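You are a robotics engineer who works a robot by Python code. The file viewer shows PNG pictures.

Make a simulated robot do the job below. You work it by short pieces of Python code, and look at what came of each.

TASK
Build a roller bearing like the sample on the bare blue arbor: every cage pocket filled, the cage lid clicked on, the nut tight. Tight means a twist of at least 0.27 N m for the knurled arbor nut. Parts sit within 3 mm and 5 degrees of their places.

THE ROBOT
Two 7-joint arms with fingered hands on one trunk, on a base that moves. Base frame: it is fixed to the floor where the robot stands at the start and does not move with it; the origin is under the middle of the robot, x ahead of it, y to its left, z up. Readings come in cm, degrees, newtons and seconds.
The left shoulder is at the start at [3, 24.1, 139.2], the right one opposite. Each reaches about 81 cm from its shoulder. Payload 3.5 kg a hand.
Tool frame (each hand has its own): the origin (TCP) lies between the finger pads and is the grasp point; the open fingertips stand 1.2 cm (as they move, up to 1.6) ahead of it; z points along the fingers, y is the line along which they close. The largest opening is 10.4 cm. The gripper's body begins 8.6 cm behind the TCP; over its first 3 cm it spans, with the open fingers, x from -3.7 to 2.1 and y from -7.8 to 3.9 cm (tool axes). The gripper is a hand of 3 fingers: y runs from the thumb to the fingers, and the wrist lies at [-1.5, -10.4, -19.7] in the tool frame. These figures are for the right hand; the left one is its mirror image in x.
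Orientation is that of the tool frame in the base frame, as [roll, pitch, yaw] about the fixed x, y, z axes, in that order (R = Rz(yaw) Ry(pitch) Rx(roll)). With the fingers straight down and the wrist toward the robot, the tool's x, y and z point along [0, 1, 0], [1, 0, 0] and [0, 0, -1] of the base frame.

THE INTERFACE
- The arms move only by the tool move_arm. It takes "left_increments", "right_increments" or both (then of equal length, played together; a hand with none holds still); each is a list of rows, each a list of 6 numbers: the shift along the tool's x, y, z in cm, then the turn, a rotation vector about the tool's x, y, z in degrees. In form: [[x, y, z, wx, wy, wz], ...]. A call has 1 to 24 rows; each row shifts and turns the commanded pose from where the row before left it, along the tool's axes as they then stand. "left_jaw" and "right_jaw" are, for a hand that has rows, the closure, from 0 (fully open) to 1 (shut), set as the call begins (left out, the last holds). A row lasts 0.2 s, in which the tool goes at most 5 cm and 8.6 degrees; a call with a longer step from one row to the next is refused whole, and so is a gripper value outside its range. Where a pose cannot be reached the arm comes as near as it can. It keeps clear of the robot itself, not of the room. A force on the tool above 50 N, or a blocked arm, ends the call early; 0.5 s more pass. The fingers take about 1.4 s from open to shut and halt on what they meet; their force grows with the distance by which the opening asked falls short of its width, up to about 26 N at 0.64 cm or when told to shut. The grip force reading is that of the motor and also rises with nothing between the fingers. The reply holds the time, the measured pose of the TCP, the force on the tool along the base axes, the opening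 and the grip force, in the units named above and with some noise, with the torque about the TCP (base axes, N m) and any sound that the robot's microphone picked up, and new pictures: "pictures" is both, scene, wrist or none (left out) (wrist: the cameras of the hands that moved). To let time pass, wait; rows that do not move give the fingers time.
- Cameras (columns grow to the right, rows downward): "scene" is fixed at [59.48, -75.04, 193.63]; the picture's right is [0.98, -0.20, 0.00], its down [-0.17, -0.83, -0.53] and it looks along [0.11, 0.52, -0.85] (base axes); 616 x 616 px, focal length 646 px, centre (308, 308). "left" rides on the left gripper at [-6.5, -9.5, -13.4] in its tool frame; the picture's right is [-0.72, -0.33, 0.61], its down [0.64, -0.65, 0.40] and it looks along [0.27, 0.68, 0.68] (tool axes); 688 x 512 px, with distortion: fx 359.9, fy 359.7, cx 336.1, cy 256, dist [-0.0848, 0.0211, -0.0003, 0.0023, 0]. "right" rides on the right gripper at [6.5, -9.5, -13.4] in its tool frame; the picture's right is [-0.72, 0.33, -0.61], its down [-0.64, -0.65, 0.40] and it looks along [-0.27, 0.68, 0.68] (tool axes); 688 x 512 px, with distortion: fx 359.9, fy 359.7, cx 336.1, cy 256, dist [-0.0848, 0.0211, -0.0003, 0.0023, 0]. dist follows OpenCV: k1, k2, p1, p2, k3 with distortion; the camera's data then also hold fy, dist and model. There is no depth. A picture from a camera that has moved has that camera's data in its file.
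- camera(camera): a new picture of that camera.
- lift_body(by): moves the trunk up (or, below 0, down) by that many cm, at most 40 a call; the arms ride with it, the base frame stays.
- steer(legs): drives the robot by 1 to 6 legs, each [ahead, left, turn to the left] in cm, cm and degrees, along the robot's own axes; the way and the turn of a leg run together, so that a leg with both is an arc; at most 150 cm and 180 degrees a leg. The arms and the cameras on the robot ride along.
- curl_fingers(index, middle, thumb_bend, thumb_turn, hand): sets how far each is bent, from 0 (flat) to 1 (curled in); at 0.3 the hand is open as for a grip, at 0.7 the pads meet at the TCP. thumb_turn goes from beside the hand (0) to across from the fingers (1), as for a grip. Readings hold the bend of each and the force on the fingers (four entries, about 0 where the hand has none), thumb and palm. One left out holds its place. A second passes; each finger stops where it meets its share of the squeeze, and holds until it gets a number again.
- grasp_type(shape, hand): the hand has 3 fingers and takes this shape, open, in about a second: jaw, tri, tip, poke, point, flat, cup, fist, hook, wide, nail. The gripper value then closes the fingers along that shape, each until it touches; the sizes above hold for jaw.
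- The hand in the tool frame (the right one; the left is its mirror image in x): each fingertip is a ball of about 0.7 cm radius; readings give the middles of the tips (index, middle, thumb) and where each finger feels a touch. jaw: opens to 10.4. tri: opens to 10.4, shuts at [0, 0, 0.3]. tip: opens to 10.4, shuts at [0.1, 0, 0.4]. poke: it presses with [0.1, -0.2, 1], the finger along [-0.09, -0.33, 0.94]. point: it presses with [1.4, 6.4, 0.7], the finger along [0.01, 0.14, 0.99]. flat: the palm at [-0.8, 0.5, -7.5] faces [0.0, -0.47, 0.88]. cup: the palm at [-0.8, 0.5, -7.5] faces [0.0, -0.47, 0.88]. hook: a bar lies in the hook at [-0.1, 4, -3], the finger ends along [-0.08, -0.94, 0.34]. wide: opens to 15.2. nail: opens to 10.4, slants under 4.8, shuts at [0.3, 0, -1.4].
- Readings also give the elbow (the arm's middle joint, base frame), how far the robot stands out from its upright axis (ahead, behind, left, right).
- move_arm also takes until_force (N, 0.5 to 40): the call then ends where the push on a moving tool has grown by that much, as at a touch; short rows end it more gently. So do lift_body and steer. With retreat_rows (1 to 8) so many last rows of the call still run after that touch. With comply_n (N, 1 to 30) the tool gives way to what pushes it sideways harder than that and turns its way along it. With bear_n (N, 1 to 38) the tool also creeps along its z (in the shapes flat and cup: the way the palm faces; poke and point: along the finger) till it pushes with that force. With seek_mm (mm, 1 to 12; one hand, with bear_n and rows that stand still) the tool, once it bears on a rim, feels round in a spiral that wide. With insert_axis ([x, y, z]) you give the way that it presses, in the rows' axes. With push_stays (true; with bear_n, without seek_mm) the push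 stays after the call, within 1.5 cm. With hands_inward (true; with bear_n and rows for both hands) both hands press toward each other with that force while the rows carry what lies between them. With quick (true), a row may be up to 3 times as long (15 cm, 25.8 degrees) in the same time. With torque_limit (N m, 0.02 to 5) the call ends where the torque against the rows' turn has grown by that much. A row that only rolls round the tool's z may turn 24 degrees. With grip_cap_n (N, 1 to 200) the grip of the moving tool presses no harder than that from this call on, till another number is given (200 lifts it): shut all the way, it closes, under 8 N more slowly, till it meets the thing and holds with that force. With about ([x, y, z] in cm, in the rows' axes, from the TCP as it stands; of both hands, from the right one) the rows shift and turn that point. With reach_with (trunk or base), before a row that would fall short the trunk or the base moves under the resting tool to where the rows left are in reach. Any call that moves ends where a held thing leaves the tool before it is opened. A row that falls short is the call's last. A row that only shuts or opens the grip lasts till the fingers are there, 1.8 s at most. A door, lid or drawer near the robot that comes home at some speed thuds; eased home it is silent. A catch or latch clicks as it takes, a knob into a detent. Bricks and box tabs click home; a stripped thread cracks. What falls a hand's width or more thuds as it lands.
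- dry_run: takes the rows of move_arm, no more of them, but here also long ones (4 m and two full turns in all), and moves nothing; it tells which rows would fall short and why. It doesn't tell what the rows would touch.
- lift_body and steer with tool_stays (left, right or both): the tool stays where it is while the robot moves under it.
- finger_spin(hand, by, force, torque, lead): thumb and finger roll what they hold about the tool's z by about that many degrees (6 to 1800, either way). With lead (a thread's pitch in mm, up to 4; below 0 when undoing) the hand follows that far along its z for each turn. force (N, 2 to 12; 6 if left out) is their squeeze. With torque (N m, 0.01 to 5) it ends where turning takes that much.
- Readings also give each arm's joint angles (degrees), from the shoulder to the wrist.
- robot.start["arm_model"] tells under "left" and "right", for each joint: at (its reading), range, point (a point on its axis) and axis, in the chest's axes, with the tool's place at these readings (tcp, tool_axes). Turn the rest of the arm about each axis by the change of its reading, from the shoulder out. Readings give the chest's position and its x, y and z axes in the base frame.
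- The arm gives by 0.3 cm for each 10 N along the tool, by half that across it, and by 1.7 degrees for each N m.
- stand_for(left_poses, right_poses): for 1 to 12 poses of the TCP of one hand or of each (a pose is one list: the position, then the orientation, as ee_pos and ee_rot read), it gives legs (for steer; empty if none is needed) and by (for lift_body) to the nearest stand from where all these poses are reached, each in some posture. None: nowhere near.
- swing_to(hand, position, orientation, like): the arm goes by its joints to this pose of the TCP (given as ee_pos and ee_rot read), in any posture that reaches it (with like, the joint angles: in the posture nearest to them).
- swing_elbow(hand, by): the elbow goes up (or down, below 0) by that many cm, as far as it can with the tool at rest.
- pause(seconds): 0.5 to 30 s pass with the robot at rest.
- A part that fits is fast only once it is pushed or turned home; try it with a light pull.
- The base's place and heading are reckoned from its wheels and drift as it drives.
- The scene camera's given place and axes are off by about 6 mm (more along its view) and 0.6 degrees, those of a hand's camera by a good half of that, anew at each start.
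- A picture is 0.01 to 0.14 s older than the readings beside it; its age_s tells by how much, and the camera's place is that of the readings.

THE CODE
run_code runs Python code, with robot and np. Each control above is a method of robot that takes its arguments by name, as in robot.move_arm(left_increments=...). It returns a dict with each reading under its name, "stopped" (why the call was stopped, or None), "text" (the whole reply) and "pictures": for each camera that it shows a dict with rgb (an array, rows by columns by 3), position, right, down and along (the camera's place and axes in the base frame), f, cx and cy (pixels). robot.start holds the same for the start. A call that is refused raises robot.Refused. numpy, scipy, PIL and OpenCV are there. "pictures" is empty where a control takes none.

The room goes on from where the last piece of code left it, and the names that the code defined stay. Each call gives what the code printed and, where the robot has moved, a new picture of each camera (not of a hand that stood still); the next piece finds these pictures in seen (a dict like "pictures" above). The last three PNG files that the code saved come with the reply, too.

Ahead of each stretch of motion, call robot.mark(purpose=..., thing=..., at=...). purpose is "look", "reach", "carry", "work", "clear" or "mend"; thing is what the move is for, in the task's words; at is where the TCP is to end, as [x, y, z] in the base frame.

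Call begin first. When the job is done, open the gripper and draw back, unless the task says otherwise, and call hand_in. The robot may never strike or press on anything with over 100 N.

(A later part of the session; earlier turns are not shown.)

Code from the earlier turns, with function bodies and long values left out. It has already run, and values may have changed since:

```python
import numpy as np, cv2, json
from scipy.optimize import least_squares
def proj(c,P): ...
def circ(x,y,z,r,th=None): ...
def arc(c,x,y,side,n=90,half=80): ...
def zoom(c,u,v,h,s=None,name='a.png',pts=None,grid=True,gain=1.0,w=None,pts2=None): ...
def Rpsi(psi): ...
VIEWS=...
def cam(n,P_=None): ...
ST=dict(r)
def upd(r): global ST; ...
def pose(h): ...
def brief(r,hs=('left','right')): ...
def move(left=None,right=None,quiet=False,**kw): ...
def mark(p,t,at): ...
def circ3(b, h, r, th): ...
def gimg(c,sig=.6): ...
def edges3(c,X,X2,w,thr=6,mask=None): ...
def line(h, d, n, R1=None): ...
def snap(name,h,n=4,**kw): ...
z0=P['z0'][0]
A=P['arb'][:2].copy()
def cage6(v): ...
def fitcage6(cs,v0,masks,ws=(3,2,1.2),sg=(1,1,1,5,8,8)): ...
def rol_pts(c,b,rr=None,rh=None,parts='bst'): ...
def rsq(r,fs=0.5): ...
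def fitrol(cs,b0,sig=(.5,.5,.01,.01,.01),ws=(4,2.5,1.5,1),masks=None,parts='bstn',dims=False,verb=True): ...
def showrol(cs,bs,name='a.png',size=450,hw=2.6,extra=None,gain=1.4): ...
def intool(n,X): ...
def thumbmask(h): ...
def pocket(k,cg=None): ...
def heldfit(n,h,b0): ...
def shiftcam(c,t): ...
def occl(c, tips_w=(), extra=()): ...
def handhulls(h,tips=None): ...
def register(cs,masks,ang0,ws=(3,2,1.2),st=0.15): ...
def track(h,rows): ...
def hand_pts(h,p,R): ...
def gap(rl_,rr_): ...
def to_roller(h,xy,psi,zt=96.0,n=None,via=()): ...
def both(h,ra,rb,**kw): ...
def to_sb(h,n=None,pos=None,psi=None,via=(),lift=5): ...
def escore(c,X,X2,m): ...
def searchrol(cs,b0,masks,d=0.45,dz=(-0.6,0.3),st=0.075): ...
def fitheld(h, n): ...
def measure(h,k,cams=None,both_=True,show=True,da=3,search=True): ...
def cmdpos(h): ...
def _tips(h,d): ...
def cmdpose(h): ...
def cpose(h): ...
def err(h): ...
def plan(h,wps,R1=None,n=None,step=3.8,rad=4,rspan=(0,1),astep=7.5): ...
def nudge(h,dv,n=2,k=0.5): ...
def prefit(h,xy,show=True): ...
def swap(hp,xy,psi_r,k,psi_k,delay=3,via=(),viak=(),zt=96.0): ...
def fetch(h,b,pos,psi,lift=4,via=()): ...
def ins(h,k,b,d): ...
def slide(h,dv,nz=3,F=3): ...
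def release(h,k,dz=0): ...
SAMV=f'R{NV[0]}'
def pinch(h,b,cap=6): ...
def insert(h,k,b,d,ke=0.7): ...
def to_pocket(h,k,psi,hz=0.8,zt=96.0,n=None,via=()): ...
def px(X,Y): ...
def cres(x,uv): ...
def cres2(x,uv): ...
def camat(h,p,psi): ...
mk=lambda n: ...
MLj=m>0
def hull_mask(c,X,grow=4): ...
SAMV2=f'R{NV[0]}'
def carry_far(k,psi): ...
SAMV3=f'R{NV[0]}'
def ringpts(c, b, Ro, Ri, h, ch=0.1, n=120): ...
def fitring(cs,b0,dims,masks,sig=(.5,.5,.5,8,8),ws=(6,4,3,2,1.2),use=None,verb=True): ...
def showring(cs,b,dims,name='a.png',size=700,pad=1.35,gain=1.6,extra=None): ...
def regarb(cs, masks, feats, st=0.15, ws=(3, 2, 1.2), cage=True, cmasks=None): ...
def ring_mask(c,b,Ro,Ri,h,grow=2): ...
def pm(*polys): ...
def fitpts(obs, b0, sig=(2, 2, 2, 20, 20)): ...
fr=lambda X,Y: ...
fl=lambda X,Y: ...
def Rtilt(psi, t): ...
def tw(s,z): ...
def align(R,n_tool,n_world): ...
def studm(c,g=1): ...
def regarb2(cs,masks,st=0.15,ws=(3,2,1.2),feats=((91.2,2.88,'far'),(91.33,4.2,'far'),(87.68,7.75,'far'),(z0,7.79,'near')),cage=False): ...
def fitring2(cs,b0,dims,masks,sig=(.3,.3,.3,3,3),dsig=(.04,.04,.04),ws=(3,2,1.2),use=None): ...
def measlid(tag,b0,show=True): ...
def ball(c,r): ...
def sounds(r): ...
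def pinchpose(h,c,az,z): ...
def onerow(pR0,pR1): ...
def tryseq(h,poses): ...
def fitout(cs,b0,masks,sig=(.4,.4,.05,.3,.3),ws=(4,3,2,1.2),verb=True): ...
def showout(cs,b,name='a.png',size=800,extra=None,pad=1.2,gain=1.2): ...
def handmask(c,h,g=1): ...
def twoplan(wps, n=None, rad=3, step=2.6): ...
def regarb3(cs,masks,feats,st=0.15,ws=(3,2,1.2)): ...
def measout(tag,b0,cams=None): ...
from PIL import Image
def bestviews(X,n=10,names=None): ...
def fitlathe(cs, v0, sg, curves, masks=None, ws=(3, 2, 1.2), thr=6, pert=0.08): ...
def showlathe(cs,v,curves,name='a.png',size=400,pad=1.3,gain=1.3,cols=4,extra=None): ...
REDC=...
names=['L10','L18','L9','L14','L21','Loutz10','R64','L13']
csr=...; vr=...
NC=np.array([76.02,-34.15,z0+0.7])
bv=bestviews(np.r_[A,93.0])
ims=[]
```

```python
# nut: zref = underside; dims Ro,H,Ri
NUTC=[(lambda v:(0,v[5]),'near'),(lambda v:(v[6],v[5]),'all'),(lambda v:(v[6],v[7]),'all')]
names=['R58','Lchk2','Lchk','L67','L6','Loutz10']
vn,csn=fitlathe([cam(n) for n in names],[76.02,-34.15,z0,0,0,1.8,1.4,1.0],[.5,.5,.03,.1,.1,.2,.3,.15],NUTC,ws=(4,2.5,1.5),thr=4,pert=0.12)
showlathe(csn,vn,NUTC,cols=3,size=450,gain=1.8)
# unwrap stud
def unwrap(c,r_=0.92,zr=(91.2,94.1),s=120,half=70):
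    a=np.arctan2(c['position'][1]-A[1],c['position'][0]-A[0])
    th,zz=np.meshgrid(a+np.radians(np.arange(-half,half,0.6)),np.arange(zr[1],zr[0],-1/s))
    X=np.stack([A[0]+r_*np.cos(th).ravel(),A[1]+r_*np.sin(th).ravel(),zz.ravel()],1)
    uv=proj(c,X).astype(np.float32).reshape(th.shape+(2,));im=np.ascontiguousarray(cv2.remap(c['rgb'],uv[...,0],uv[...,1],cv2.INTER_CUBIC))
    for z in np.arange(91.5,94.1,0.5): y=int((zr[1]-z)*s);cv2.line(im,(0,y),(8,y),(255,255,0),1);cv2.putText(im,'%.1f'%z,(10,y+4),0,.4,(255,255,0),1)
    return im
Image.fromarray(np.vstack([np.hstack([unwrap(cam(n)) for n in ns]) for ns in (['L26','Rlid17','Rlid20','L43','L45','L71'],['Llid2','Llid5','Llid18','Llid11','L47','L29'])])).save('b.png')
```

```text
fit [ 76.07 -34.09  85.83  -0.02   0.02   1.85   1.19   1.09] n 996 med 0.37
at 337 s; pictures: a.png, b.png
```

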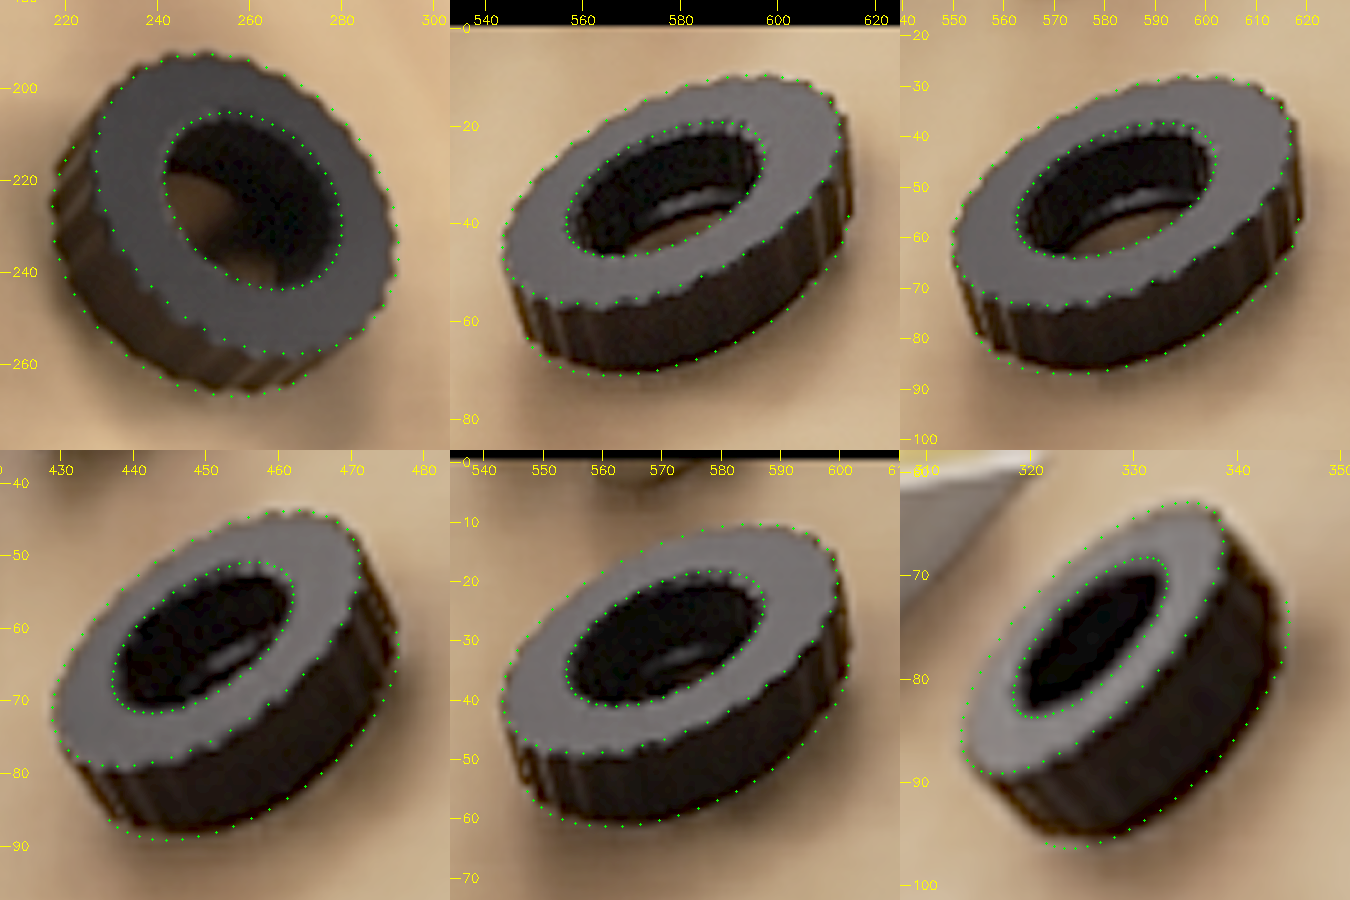

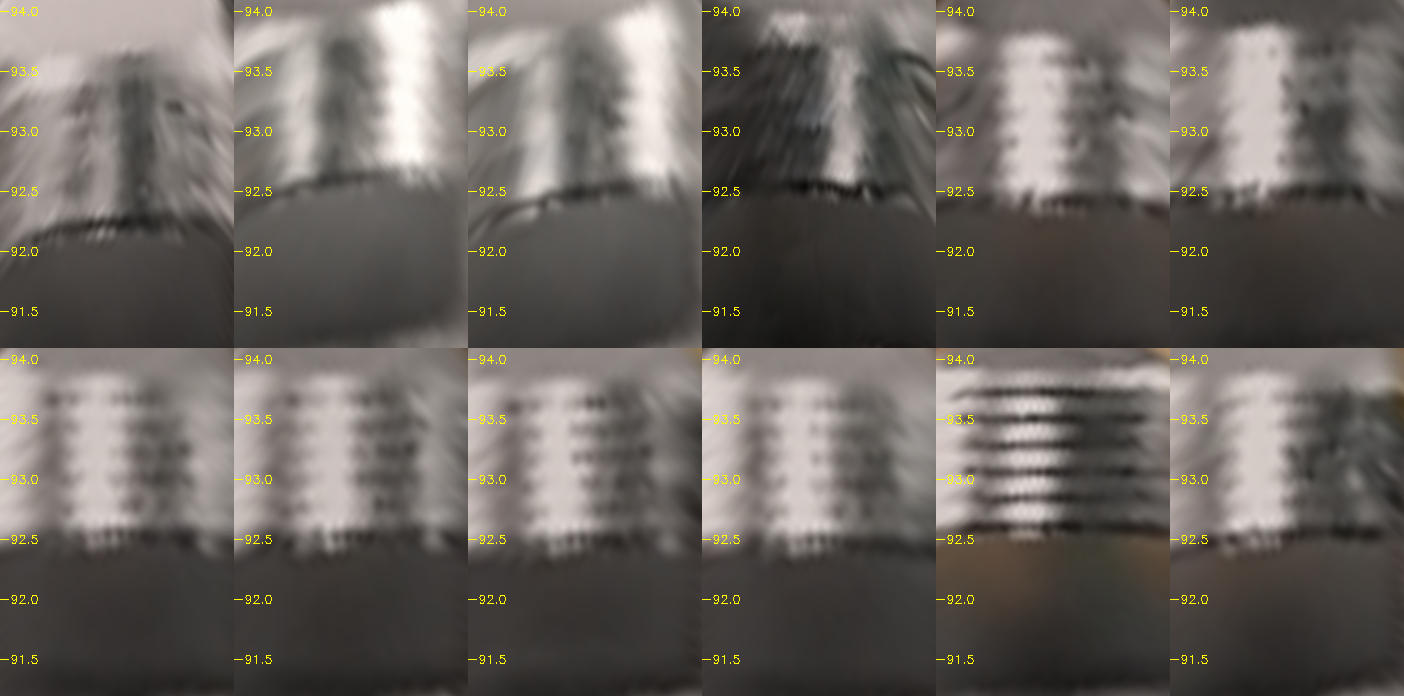

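```python
print(type(SAMV),type(SAMV2),type(SAMV3))
def C_(x): return cam(x) if isinstance(x,str) else x
SA=np.array([93.35,-43.45]);ims=[];ims2=[]
for x in (SAMV,SAMV2,SAMV3):
    c=C_(x);X=np.array([[*SA,92.6]]);uv=proj(c,X)[0];d=np.linalg.norm(X[0]-c['position']);print(d,uv,c['position'])
    h=360*5.2/d
    Q=np.vstack([proj(c,circ(*SA,z,r_)) for z,r_ in ((91.65,3.5),(92.53,2.36),(93.73,1.85),(93.86,0.85))])
    ims.append(zoom(c,uv[0],uv[1],h,s=520/(2*h),name=None,gain=1.4)[:520,:520]);ims2.append(zoom(c,uv[0],uv[1],h,s=520/(2*h),name=None,gain=1.4,pts=Q)[:520,:520])
Image.fromarray(np.vstack([np.hstack(ims),np.hstack(ims2)])).save('a.png')
```

```text
<class 'str'> <class 'str'> <class 'str'>
27.22137878638897 [402.676  71.355] [ 70.07  -54.881 100.869]
15.867366416677557 [150.993   5.594] [ 84.871 -53.969 100.92 ]
12.42946104024235 [41.023 74.59 ] [ 90.052 -51.766 101.228]
at 337 s; pictures: a.png
```

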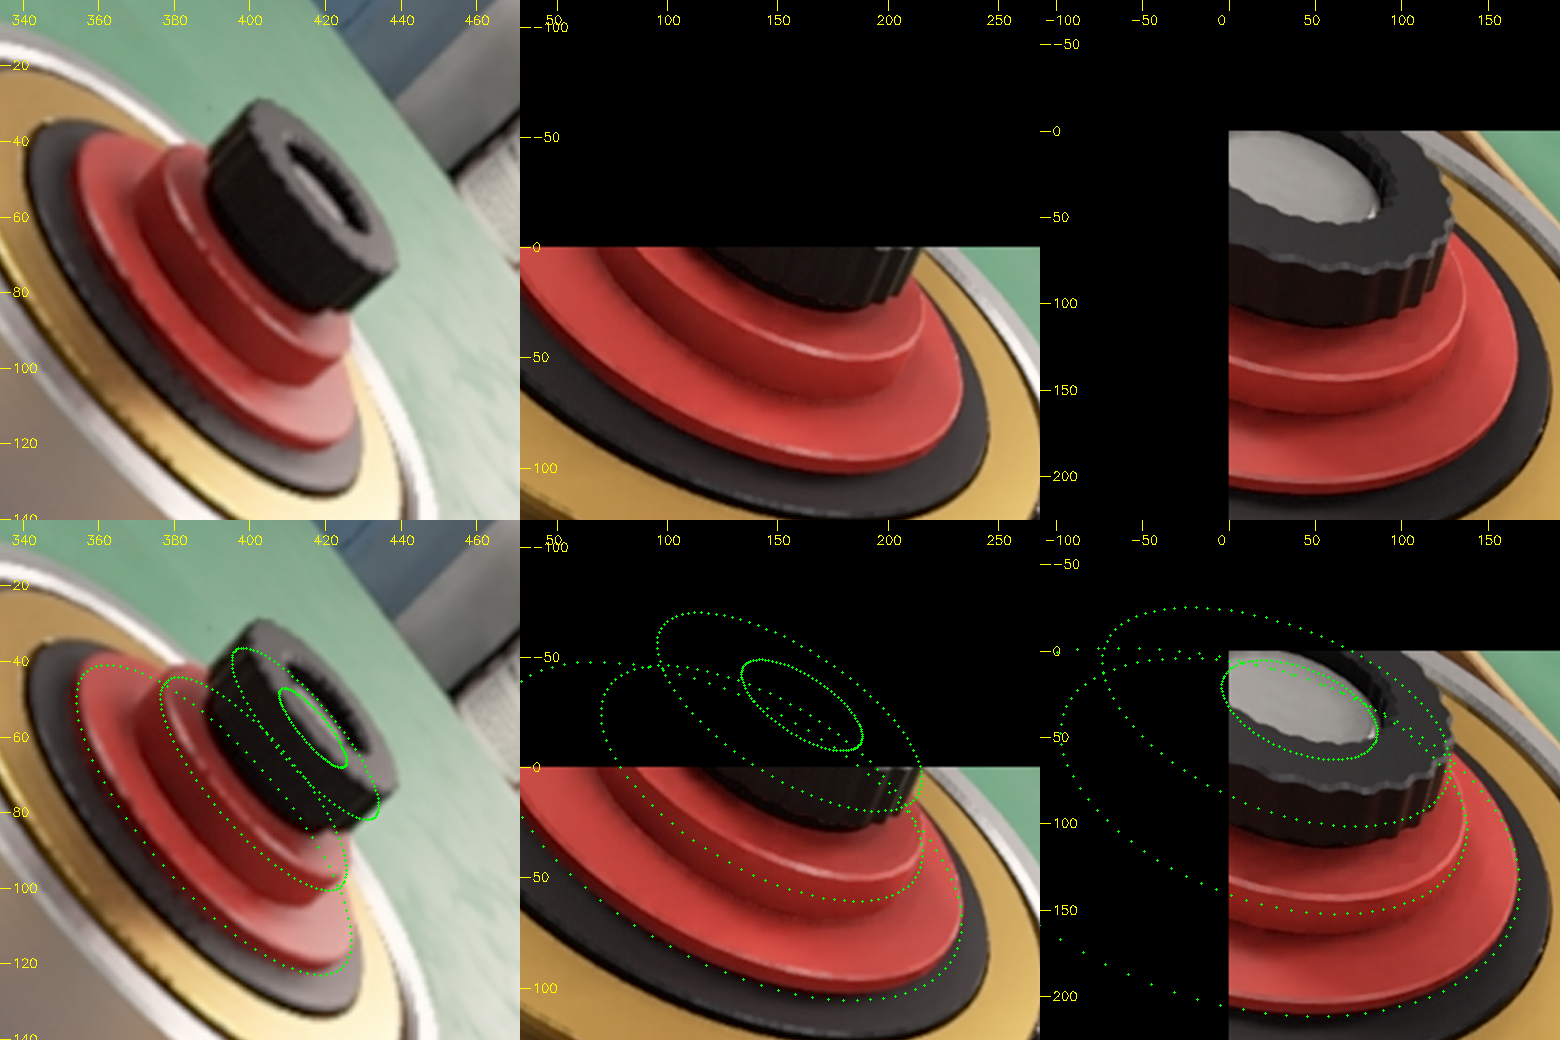

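```python
# v: x,y,zref(0),tx,ty, z_out,z_lid,z_blk,z_fl,z_boss,z_nutb,z_nutt
SAMC=[(lambda v:(v[5],6.78),'near'),(lambda v:(v[5],5.98),'all'),(lambda v:(v[6],5.5),'near'),(lambda v:(v[7],4.2),'near'),(lambda v:(v[8],3.48),'near'),(lambda v:(v[8],2.36),'near'),(lambda v:(v[9],2.34),'near'),(lambda v:(v[10],1.83),'near'),(lambda v:(v[11],1.85),'all'),(lambda v:(v[11],1.09),'all'),(lambda v:(87.68,6.8),'near'),(lambda v:(87.68,7.75),'near'),(lambda v:(z0,7.79),'near')]
cs=[cam(x) for x in (SAMV,SAMV2,SAMV3)]
vs,css=fitlathe(cs,[93.35,-43.45,0,0,0,91.2,91.2,91.45,91.8,92.8,92.9,94.15],[.3,.3,.01,.01,.01]+[.3]*7,SAMC,ws=(4,2.5,1.5),thr=5,pert=0.1)
ims=[]
for c in css:
    X=np.array([[*vs[:2],91.5]]);uv=proj(c,X)[0];d=np.linalg.norm(X[0]-c['position']);h=360*8/d
    Q=np.vstack([proj(c,circ3(vs,*fn(vs),arc(c,vs[0],vs[1],sd,n=90))) for fn,sd in SAMC])
    ims.append(zoom(c,max(uv[0],h*.9),max(uv[1],h*.9),h,s=650/(2*h),name=None,gain=1.4,pts=Q)[:650,:650])
Image.fromarray(np.hstack(ims)).save('a.png')
```

```text
fit [ 93.41 -43.28  -0.    -0.     0.    91.12  91.15  91.15  91.82  92.69  92.87  94.26] n 884 med 0.45
at 337 s; pictures: a.png
```

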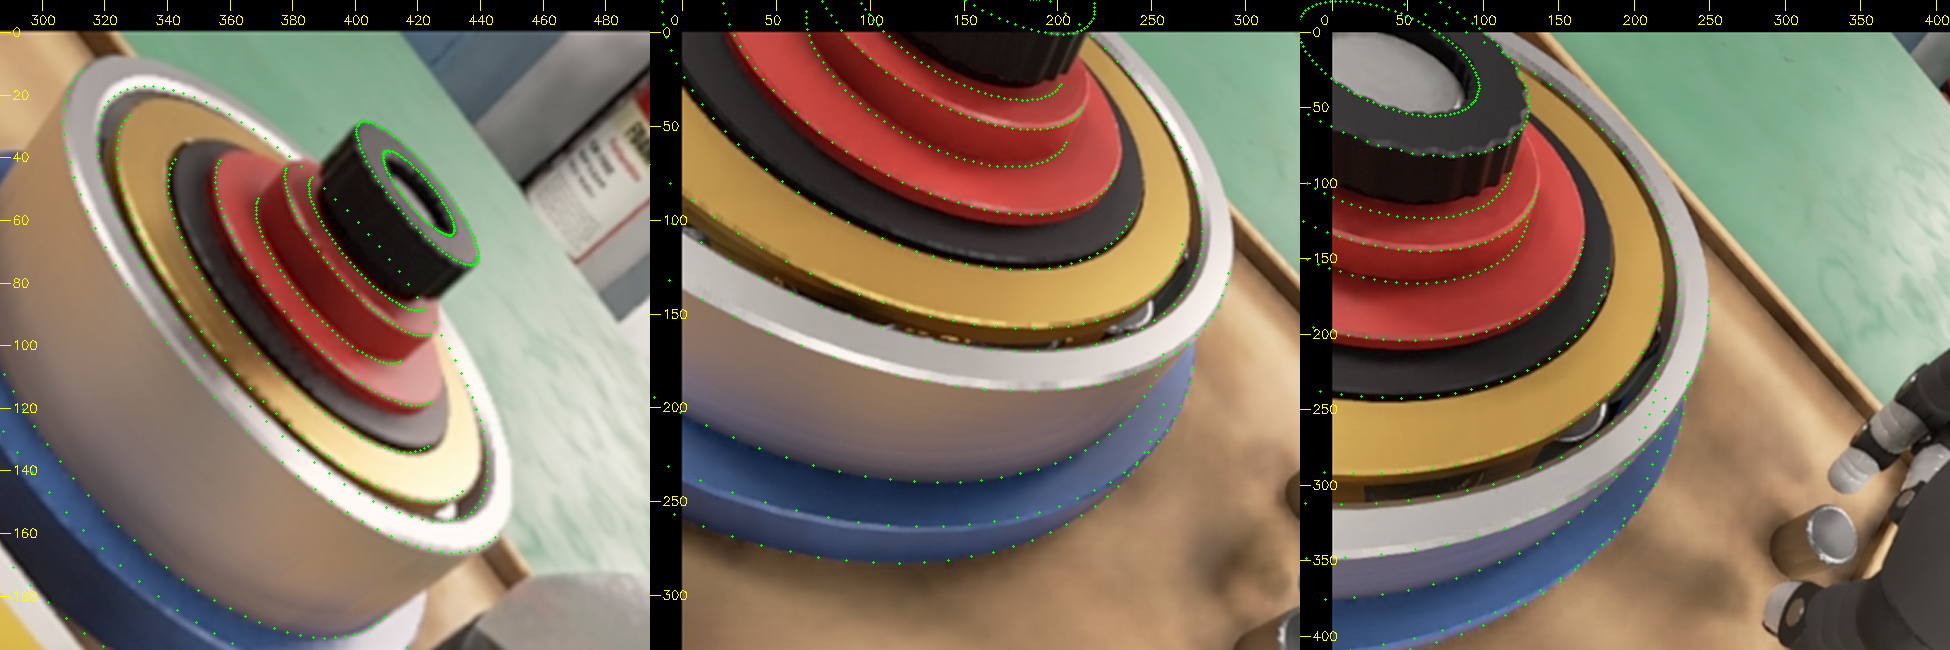

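```python
RED=np.array([87.76,-0.63]);NUT=np.array([76.07,-34.09])
for n in ('R54','R60','R30','Rblk5','Llid5','L47','L71'):
    p,R=VIEWS[n]['tcp'];print(n,p,np.degrees(np.arctan2(R[1,1],R[0,1])).round(1))
PSL,PSR=-20,70
print(tryseq('right',[(np.array([77,-20,96.]),Rpsi(90)),(np.r_[NUT,92],Rpsi(PSR)),(np.r_[NUT,86.8],Rpsi(PSR)),(np.r_[NUT,96],Rpsi(PSR)),(np.r_[A,97],Rpsi(PSR)),(np.r_[A,94],Rpsi(PSR))]))
pl=np.r_[RED,92.0]-Rpsi(PSL)@np.array([0.13,0,0])
rl=plan('left',[[73.6,-1.3,96.3],[83,0.2,96.3],pl],PSL,rad=3,rspan=(0.15,0.95))
rr=plan('right',[[78.0,-14.0,96.0],[76.6,-28,95.5],np.r_[NUT,92.5]],PSR,rad=3,rspan=(0.15,0.95))
n=max(len(rl),len(rr))
rl=plan('left',[[73.6,-1.3,96.3],[83,0.2,96.3],pl],PSL,n=n,rad=3,rspan=(0.15,0.95))
rr=plan('right',[[78.0,-14.0,96.0],[76.6,-28,95.5],np.r_[NUT,92.5]],PSR,n=n,rad=3,rspan=(0.15,0.95))
print(n,gap(rl,rr));print(np.round([p for p,R in track('left',rl)],1));print(np.round([p for p,R in track('right',rr)],1))
print(robot.dry_run(left_increments=rl.tolist(),right_increments=rr.tolist())['text'][:300])
```

```text
R54 [ 75.47 -23.44  95.56] 61.8
R60 [ 75.5  -23.71  95.66] 58.1
R30 [ 72.19 -24.59  87.98] 60.1
Rblk5 [71.21 -5.83 92.01] 70.1
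Llid5 [68.27 11.   96.23] -41.8
L47 [69.74  4.82 87.93] -42.1
L71 [69.4   5.2  95.64] -37.8
every row is in reach
11 [ 1.8  2.3  4.7  8.  11.7 15.5 18.8 21.6 22.4 23.1 23.6]
[[73.7 -1.6 93.1]
 [73.7 -1.5 94.5]
 [74.8 -1.2 96.1]
 [76.9 -0.9 96.3]
 [79.  -0.5 96.3]
 [81.1 -0.2 96.3]
 [83.1 -0.1 95.7]
 [84.9 -0.3 94.6]
 [86.4 -0.6 93.2]
 [87.4 -0.8 92.3]
 [87.7 -0.9 92. ]]
[[ 77.9 -13.7  93.2]
 [ 77.9 -14.1  95. ]
 [ 77.6 -16.5  96. ]
 [ 77.4 -19.2  95.9]
 [ 77.1 -21.9  95.8]
 [ 76.8 -24.5  95.7]
 [ 76.6 -27.2  95.4]
 [ 76.3 -29.8  94.7]
 [ 76.1 -32.2  93.5]
 [ 76.  -33.7  92.8]
 [ 75.9 -34.2  92.5]]
every row is in reach
left fingertips at the last pose, as now bent (base frame): [[89.1, -1.9, 91.6], [89.5, -0.3, 91.6], [86.2, -0.2, 91.7]]
right fingertips at the last pose, as now bent (base frame): [[76.0, -32.4, 92.1], [77.6, -32.9, 92.1], [75.5, -35.7, 92.2]]
at 337 s; pictures: scene
```

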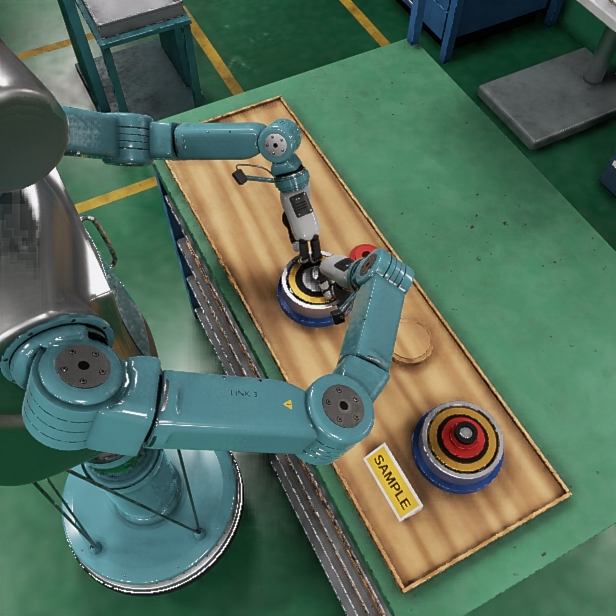

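```python
mark('reach','red cap and arbor nut',pl)
r=move(left=rl,right=rr)
mark('reach','arbor nut',np.r_[NUT,86.9])
r=upd(robot.grasp_type(shape='tip',hand='right'));brief(r,('right',))
cL=snap('Lred1','left',3);cR=snap('Rnut1','right',3)
```

```text
t 339.2 stopped: None
  left [87.75 -0.61 92.03] rot [-179.8, 0.0, 69.8] F [0.7, 0.0, 0.1] T [-0.02, 0.0, -0.02] w 1.49 gf 0.1 ff [0.0, 0.0, 0.0, 0.0, 0.0, 0.0]
     tips [[-0.57, 1.56, 0.39], [1.09, 1.52, 0.49], [0.03, -1.53, 0.29]] q [54.6, 2.3, -43.1, 52.1, 37.9, -56.3, -7.8] el [50.81, 9.41, 112.59]
  right [ 76.09 -34.18  92.43] rot [180.0, 0.0, 160.2] F [0.2, -0.1, 0.5] T [0.03, 0.02, -0.01] w 1.81 gf 0.1 ff [0.0, 0.0, 0.0, 0.1, 0.1, 0.0]
     tips [[0.62, 1.65, 0.38], [-1.09, 1.67, 0.33], [0.0, -1.7, 0.34]] q [56.0, 70.0, -81.1, 111.9, 76.5, -33.9, -13.8] el [59.6, -66.28, 122.56]
  > left joints allow a turn about the tool's z of: [20.0, -70.0]
  > right joints allow a turn about the tool's z of: [160.0, -180.0]
t 340.1 stopped: None
  right [ 76.09 -34.15  92.43] rot [180.0, -0.1, 160.2] F [0.0, 0.1, -0.3] T [-0.02, 0.0, 0.02] w 9.03 gf 0.1 ff [0.0, 0.0, 0.0, 0.0, 0.0, 0.0]
     tips [[0.1, 5.74, 0.2], [-0.93, -0.37, -4.26], [-0.05, -5.82, 0.26]] q [56.0, 69.9, -81.1, 111.9, 76.5, -34.1, -13.8] el [59.76, -66.14, 122.47]
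at 343 s; pictures: scene, right, left
```

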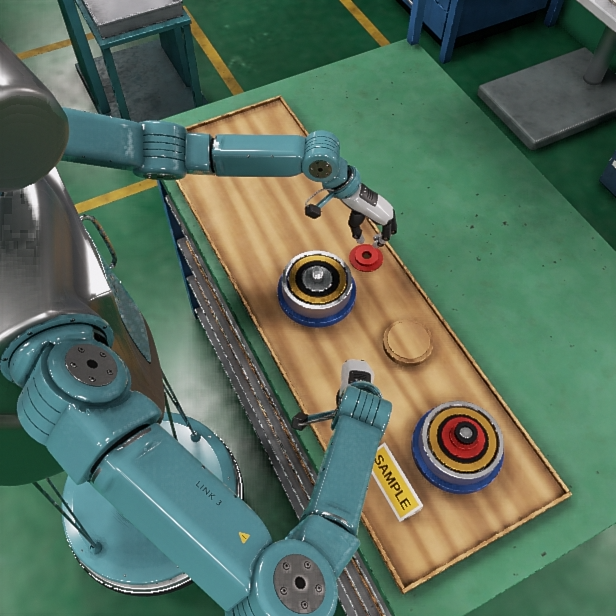

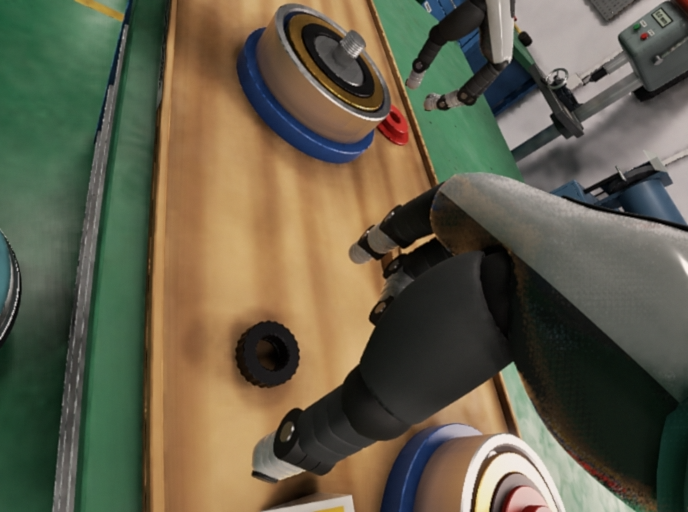

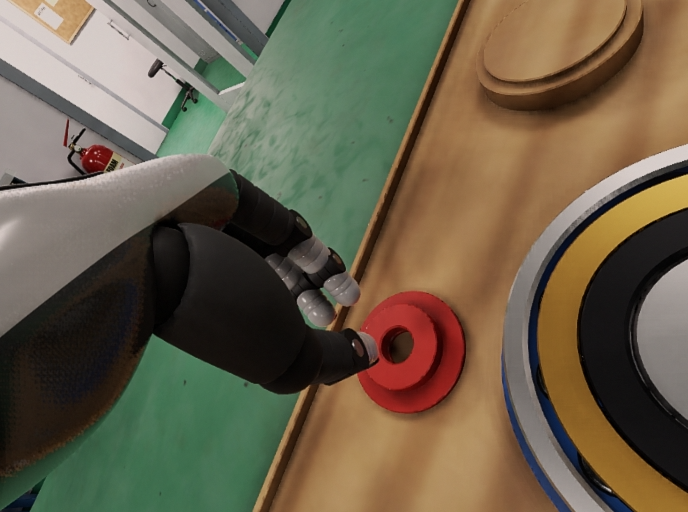

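```python
v1,c1=fitlathe([cL],vr,[.5,.5,.02,.1,.1,.01,.01,.01,.01,.01],REDC,masks=[MLj],ws=(5,3,1.5),pert=0.001)
v1b,_=fitlathe([cL],v1,[.5,.5,.5,.1,.1,.01,.01,.01,.01,.01],REDC,masks=[MLj],ws=(2,1.2),pert=0.001)
v2,c2=fitlathe([cR],vn,[.5,.5,.02,.1,.1,.02,.02,.05],NUTC,ws=(5,3,1.5),thr=4,pert=0.001)
v2b,_=fitlathe([cR],v2,[.5,.5,.5,.1,.1,.01,.02,.05],NUTC,ws=(2,1.2),thr=4,pert=0.001)
showlathe(c1,v1,REDC,name='a.png',size=600,pad=1.8);showlathe(c2,v2,NUTC,name='b.png',size=600,gain=1.9,pad=1.6)
print(pose('left')[0],err('left'),pose('right')[0],err('right'))
```

```text
fit [87.66 -0.66 85.82 -0.1  -0.14  3.5   0.33  2.37  1.19  1.02] n 223 med 0.28
fit [87.65 -0.66 85.83 -0.12 -0.13  3.5   0.33  2.37  1.19  1.03] n 219 med 0.27
fit [ 76.04 -33.99  85.83  -0.     0.02   1.86   1.18   1.08] n 157 med 0.53
fit [ 76.04 -33.99  85.84   0.01   0.02   1.86   1.17   1.07] n 150 med 0.53
[87.77 -0.69 91.92] [ 0.074  0.105 -0.095] [ 76.09 -34.15  92.43] [ 0.021 -0.098 -0.278]
at 348 s; pictures: scene, a.png, b.png
```

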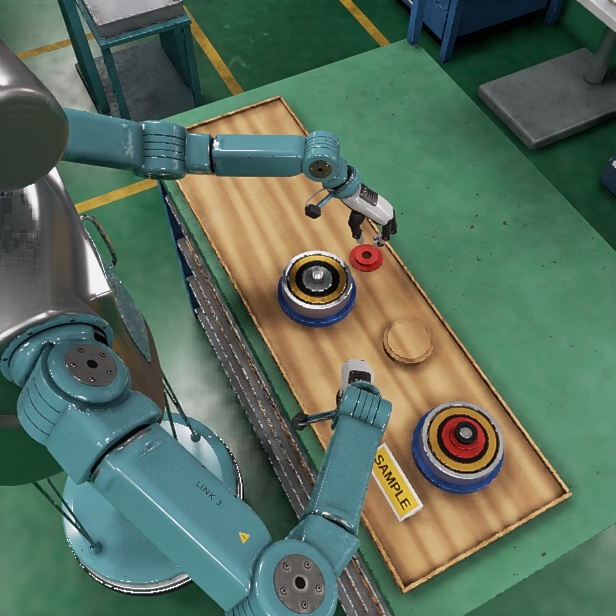

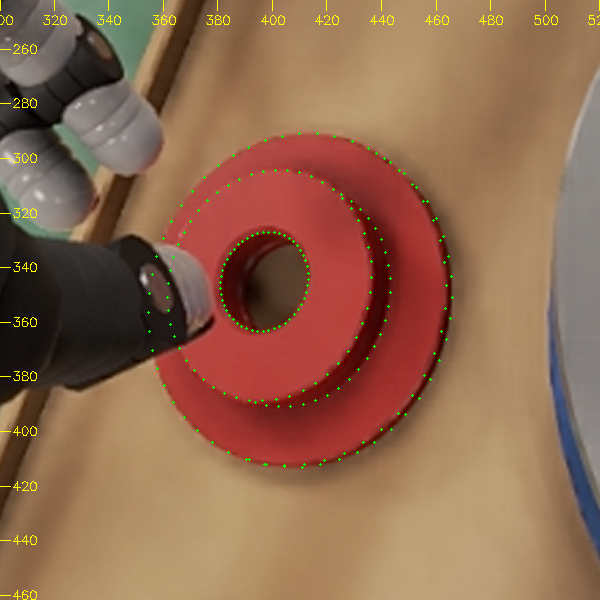

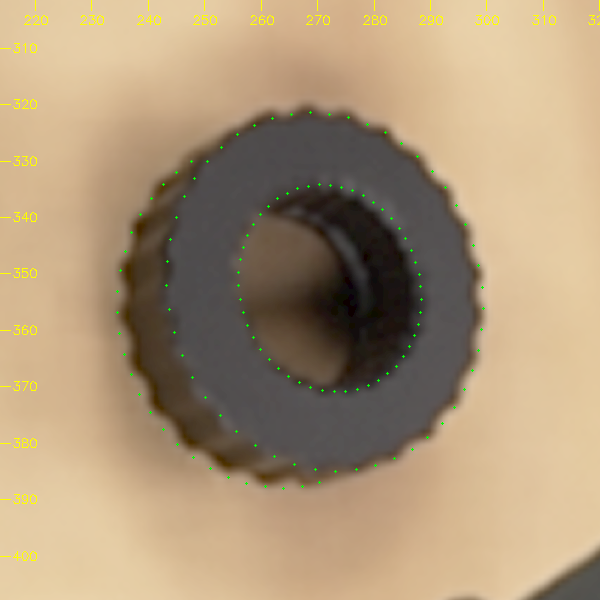

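```python
RED=np.array([87.68,-0.65]);NUT=np.array([76.05,-34.02])
pl=np.r_[RED,88.4]-Rpsi(PSL)@np.array([0.13,0,0]);pr=np.r_[NUT,87.25]-Rpsi(PSR)@np.array([0.03,0,0])
mark('reach','red cap and arbor nut',pl)
r=move(left=plan('left',[pl],PSL,n=6),right=plan('right',[pr],PSR,n=6),left_jaw=0.5,right_jaw=0.53)
cL=snap('Lred2','left',3);cR=snap('Rnut2','right',3)
v1,c1=fitlathe([cL],v1,[.5,.5,.02,.1,.1,.01,.01,.01,.01,.01],REDC,masks=[handmask(cL,'left')],ws=(4,2.5,1.5),pert=0.001)
v2,c2=fitlathe([cR],v2,[.5,.5,.02,.1,.1,.02,.02,.05],NUTC,masks=[handmask(cR,'right')],ws=(4,2.5,1.5),thr=4,pert=0.001)
def intool(h,X): p,R=pose(h);return R.T@(np.array(X)-p)
print('cap in tool',intool('left',v1[:3]),'nut in tool',intool('right',v2[:3]),err('left'),err('right'))
def tipsw(h): p,R=pose(h);return p+np.array(ST[h+'_fingertips'])@R.T
print('radial',np.linalg.norm(tipsw('left')[:,:2]-v1[:2],axis=1),np.linalg.norm(tipsw('right')[:,:2]-v2[:2],axis=1))
showlathe(c1,v1,REDC,name='a.png',size=700,pad=1.8,extra=tipsw('left'));showlathe(c2,v2,NUTC,name='b.png',size=700,gain=1.9,pad=2.2,extra=tipsw('right'))
```

```text
t 350.5 stopped: None
  left [87.74 -0.88 88.42] rot [-179.9, -0.2, 69.6] F [0.2, 0.0, -0.1] T [-0.01, 0.0, 0.0] w 5.02 gf 0.0 ff [0.0, 0.0, 0.0, 0.0, 0.0, 0.1]
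     tips [[-0.73, 3.36, 0.37], [1.17, 3.29, 0.46], [0.07, -3.42, 0.31]] q [53.8, 0.0, -43.1, 44.3, 38.6, -49.8, -11.7] el [51.05, 8.04, 112.46]
  right [ 75.98 -34.09  87.21] rot [179.9, -0.1, 160.2] F [0.3, 0.6, -1.0] T [0.01, 0.0, -0.03] w 4.95 gf 0.2 ff [0.1, 0.1, 0.0, 0.1, 0.1, 0.0]
     tips [[-0.05, 3.16, 0.44], [-0.85, -0.32, -4.7], [-0.02, -3.29, 0.38]] q [51.0, 65.4, -82.9, 104.6, 74.7, -28.1, -16.9] el [59.98, -64.46, 120.06]
  > left joints allow a turn about the tool's z of: [20.0, -70.0]
  > right joints allow a turn about the tool's z of: [0.0, 0.0]
fit [87.67 -0.72 85.82 -0.1  -0.15  3.49  0.33  2.38  1.19  1.02] n 204 med 0.32
fit [ 76.07 -33.94  85.83   0.     0.01   1.86   1.16   1.07] n 144 med 0.54
cap in tool [ 0.12  -0.113  2.601] nut in tool [-0.035  0.169  1.383] [ 0.048 -0.103  0.049] [-0.062 -0.045  0.145]
radial [3.581 3.563 3.303] [2.989 0.965 3.461]
at 351 s; pictures: scene, right, left, a.png, b.png
```

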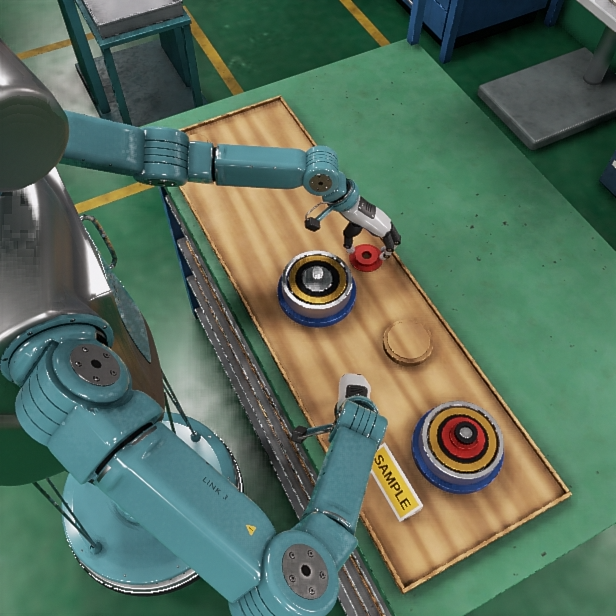

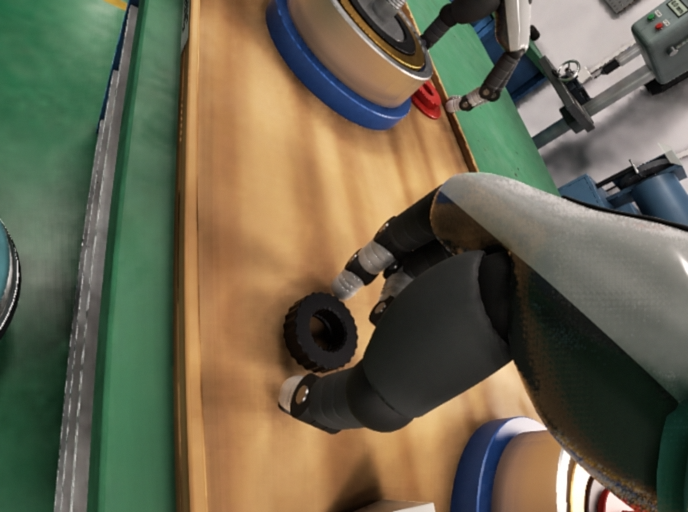

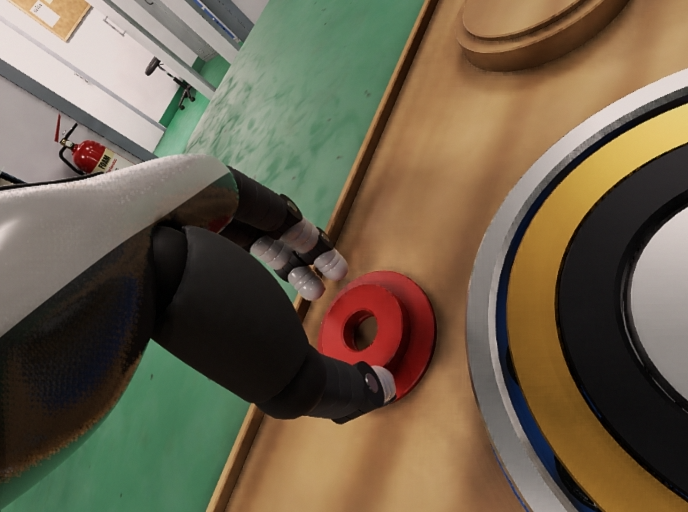

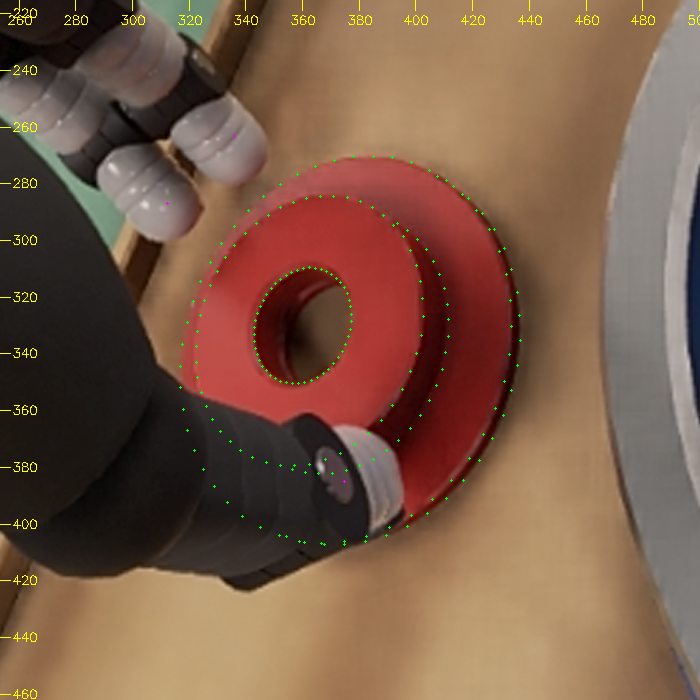

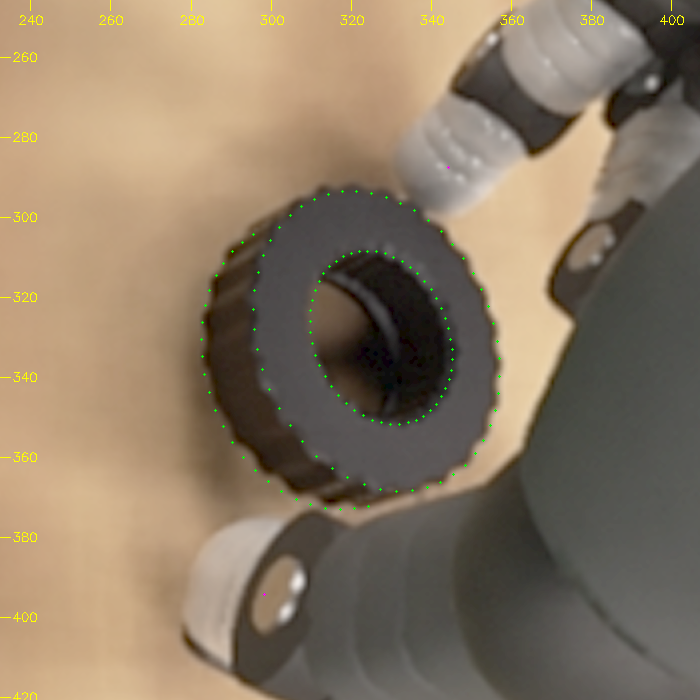

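```python
def nudge(h,d,n=2):
    # base-frame shift d of the measured pose, allowing for the lag error that vanishes on a small move
    return line(h,np.asarray(d,float)+0.7*err(h),n)
RL=pose('left')[1];RR=pose('right')[1]
dl=RL@np.array([0,-0.12,0])+[0,0,87.36-pose('left')[0][2]];dr=RR@np.array([0,0.2,0])+[0,0,86.98-pose('right')[0][2]]
mark('reach','red cap and arbor nut',pose('left')[0]+dl)
r=move(left=nudge('left',dl,3),right=nudge('right',dr,3))
r=move(left=np.zeros((3,6)),bear_n=2)
```

```text
t 351.5 stopped: None
  left [87.6  -0.83 87.41] rot [-179.9, -0.2, 69.6] F [-0.1, 0.6, 0.4] T [-0.01, -0.02, -0.04] w 5.02 gf 0.1 ff [0.0, 0.9, 0.1, 0.0, 0.0, 0.0]
     tips [[-0.73, 3.36, 0.37], [1.17, 3.29, 0.46], [0.07, -3.42, 0.31]] q [53.8, -0.9, -43.0, 41.4, 38.9, -47.7, -13.1] el [51.29, 7.68, 112.72]
  right [ 76.11 -33.89  87.25] rot [180.0, -0.1, 160.2] F [-0.1, -0.7, 0.8] T [0.0, -0.01, -0.02] w 4.96 gf 0.0 ff [0.0, 0.0, 0.0, 0.1, 0.0, 0.1]
     tips [[0.05, 3.16, 0.41], [-0.85, -0.32, -4.7], [-0.02, -3.29, 0.38]] q [51.0, 64.8, -83.0, 104.0, 74.6, -28.1, -16.9] el [60.31, -64.29, 120.28]
  > left_touch: [-, [0.74, 3.19, 1.13], -]
  > left joints allow a turn about the tool's z of: [10.0, -60.0]
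  > right joints allow a turn about the tool's z of: [0.0, 0.0]
t 352.3 stopped: None
  left [87.61 -0.82 87.37] rot [-180.0, -0.2, 69.6] F [-0.3, 0.1, 1.7] T [-0.01, -0.05, 0.0] w 5.15 gf 0.0 ff [0.0, 1.8, 0.0, 0.0, 0.1, 0.1]
     tips [[-0.73, 3.36, 0.37], [1.04, 3.33, 0.35], [0.07, -3.42, 0.31]] q [53.8, -1.0, -43.0, 41.3, 38.9, -47.6, -13.2] el [51.29, 7.68, 112.72]
  > left_mean force: [-0.02, 0.47, 0.86]
  > left_touch: [-, [0.79, 3.18, 1.17], -]
  > right_mean force: [-0.17, -0.14, 0.37]
  > left joints allow a turn about the tool's z of: [10.0, -60.0]
at 352 s; pictures: scene, left
```

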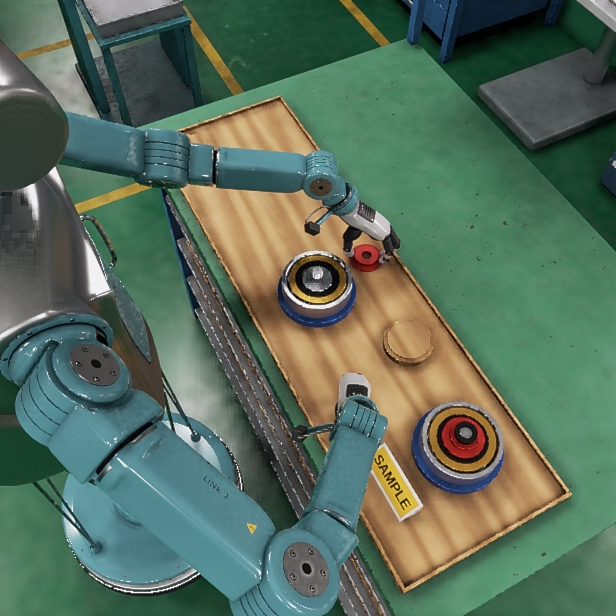

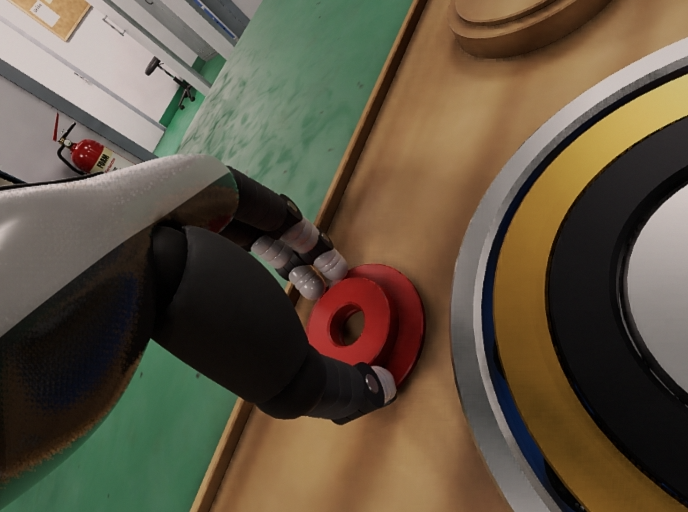

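```python
r=move(left=np.zeros((4,6)),bear_n=6)
print(tipsw('left'),err('left'),err('right'),pose('right')[0])
```

```text
t 353.5 stopped: None
  left [87.86 -0.89 87.3 ] rot [179.6, -0.2, 69.7] F [-0.5, -0.4, 5.8] T [-0.02, -0.12, 0.06] w 5.09 gf 0.1 ff [0.1, 5.6, 0.0, 0.0, 0.0, 0.1]
     tips [[-0.73, 3.36, 0.37], [1.12, 3.17, 0.39], [0.07, -3.42, 0.31]] q [53.6, -1.0, -42.9, 41.3, 38.9, -47.2, -13.3] el [51.29, 7.49, 112.2]
  > left_mean force: [-0.12, -0.03, 4.84]
  > left_touch: [-, [0.82, 3.12, 1.21], -]
  > right_mean force: [0.06, 0.26, 0.01]
  > left joints allow a turn about the tool's z of: [10.0, -60.0]
[[90.761 -2.74  86.951]
 [91.225 -0.939 86.936]
 [84.679  0.362 86.966]] [ 0.215 -0.072  0.319] [-0.041 -0.01   0.322] [ 76.07 -33.9   87.26]
at 354 s; pictures: scene
```

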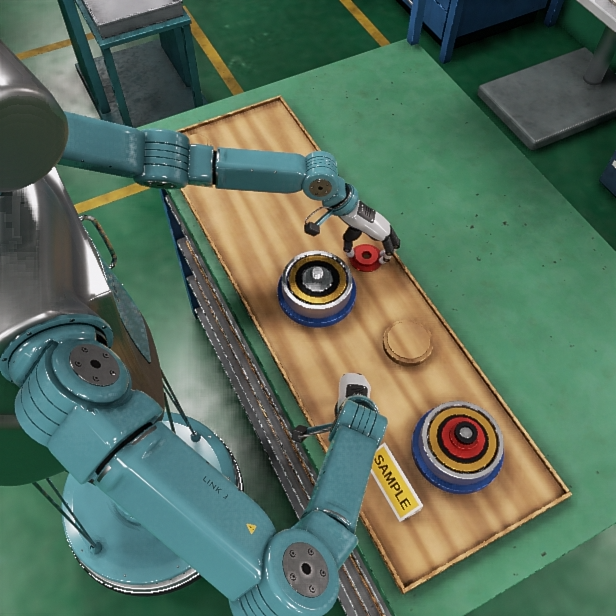

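```python
mark('reach','red cap',pose('left')[0])
r=move(left=np.zeros((4,6)),left_jaw=1.0,grip_cap_n=8,bear_n=3)
cL=snap('Lred3','left',3)
print(tipsw('left'),err('left'))
v1,c1=fitlathe([cL],v1,[.5,.5,.02,.1,.1,.01,.01,.01,.01,.01],REDC,masks=[handmask(cL,'left')],ws=(4,2.5,1.5),pert=0.001)
print('cap in tool',intool('left',v1[:3]),'radial',np.linalg.norm(tipsw('left')[:,:2]-v1[:2],axis=1))
showlathe(c1,v1,REDC,name='a.png',size=800,pad=1.6,extra=tipsw('left'))
```

```text
t 355.3 stopped: None
  left [87.82 -0.89 87.35] rot [179.8, -0.1, 70.1] F [-2.0, -0.7, 4.6] T [-0.02, -0.05, -0.06] w 4.11 gf 7.4 ff [5.4, 4.3, 0.0, 0.0, 8.2, 0.0]
     tips [[-0.57, 2.73, 0.41], [1.16, 2.76, 0.43], [-0.05, -2.99, 0.23]] q [53.6, -0.9, -42.9, 41.5, 38.8, -47.4, -12.8] el [51.29, 7.49, 112.2]
  > left_mean force: [-0.36, -0.39, 4.3]
  > left_touch: [[-0.64, 2.53, 0.74], [0.9, 2.25, 0.71], [-0.01, -2.57, 0.47]]
  > right_mean force: [0.01, 0.1, 0.01]
  > left joints allow a turn about the tool's z of: [10.0, -60.0]
[[90.195 -2.355 86.949]
 [90.812 -0.739 86.932]
 [84.992  0.081 87.109]] [ 0.214 -0.053  0.152]
fit [87.7  -0.72 85.82 -0.09 -0.14  3.49  0.32  2.37  1.19  1.02] n 165 med 0.25
cap in tool [ 0.119 -0.173  1.532] radial [2.98  3.108 2.827]
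at 355 s; pictures: scene, left, a.png
```

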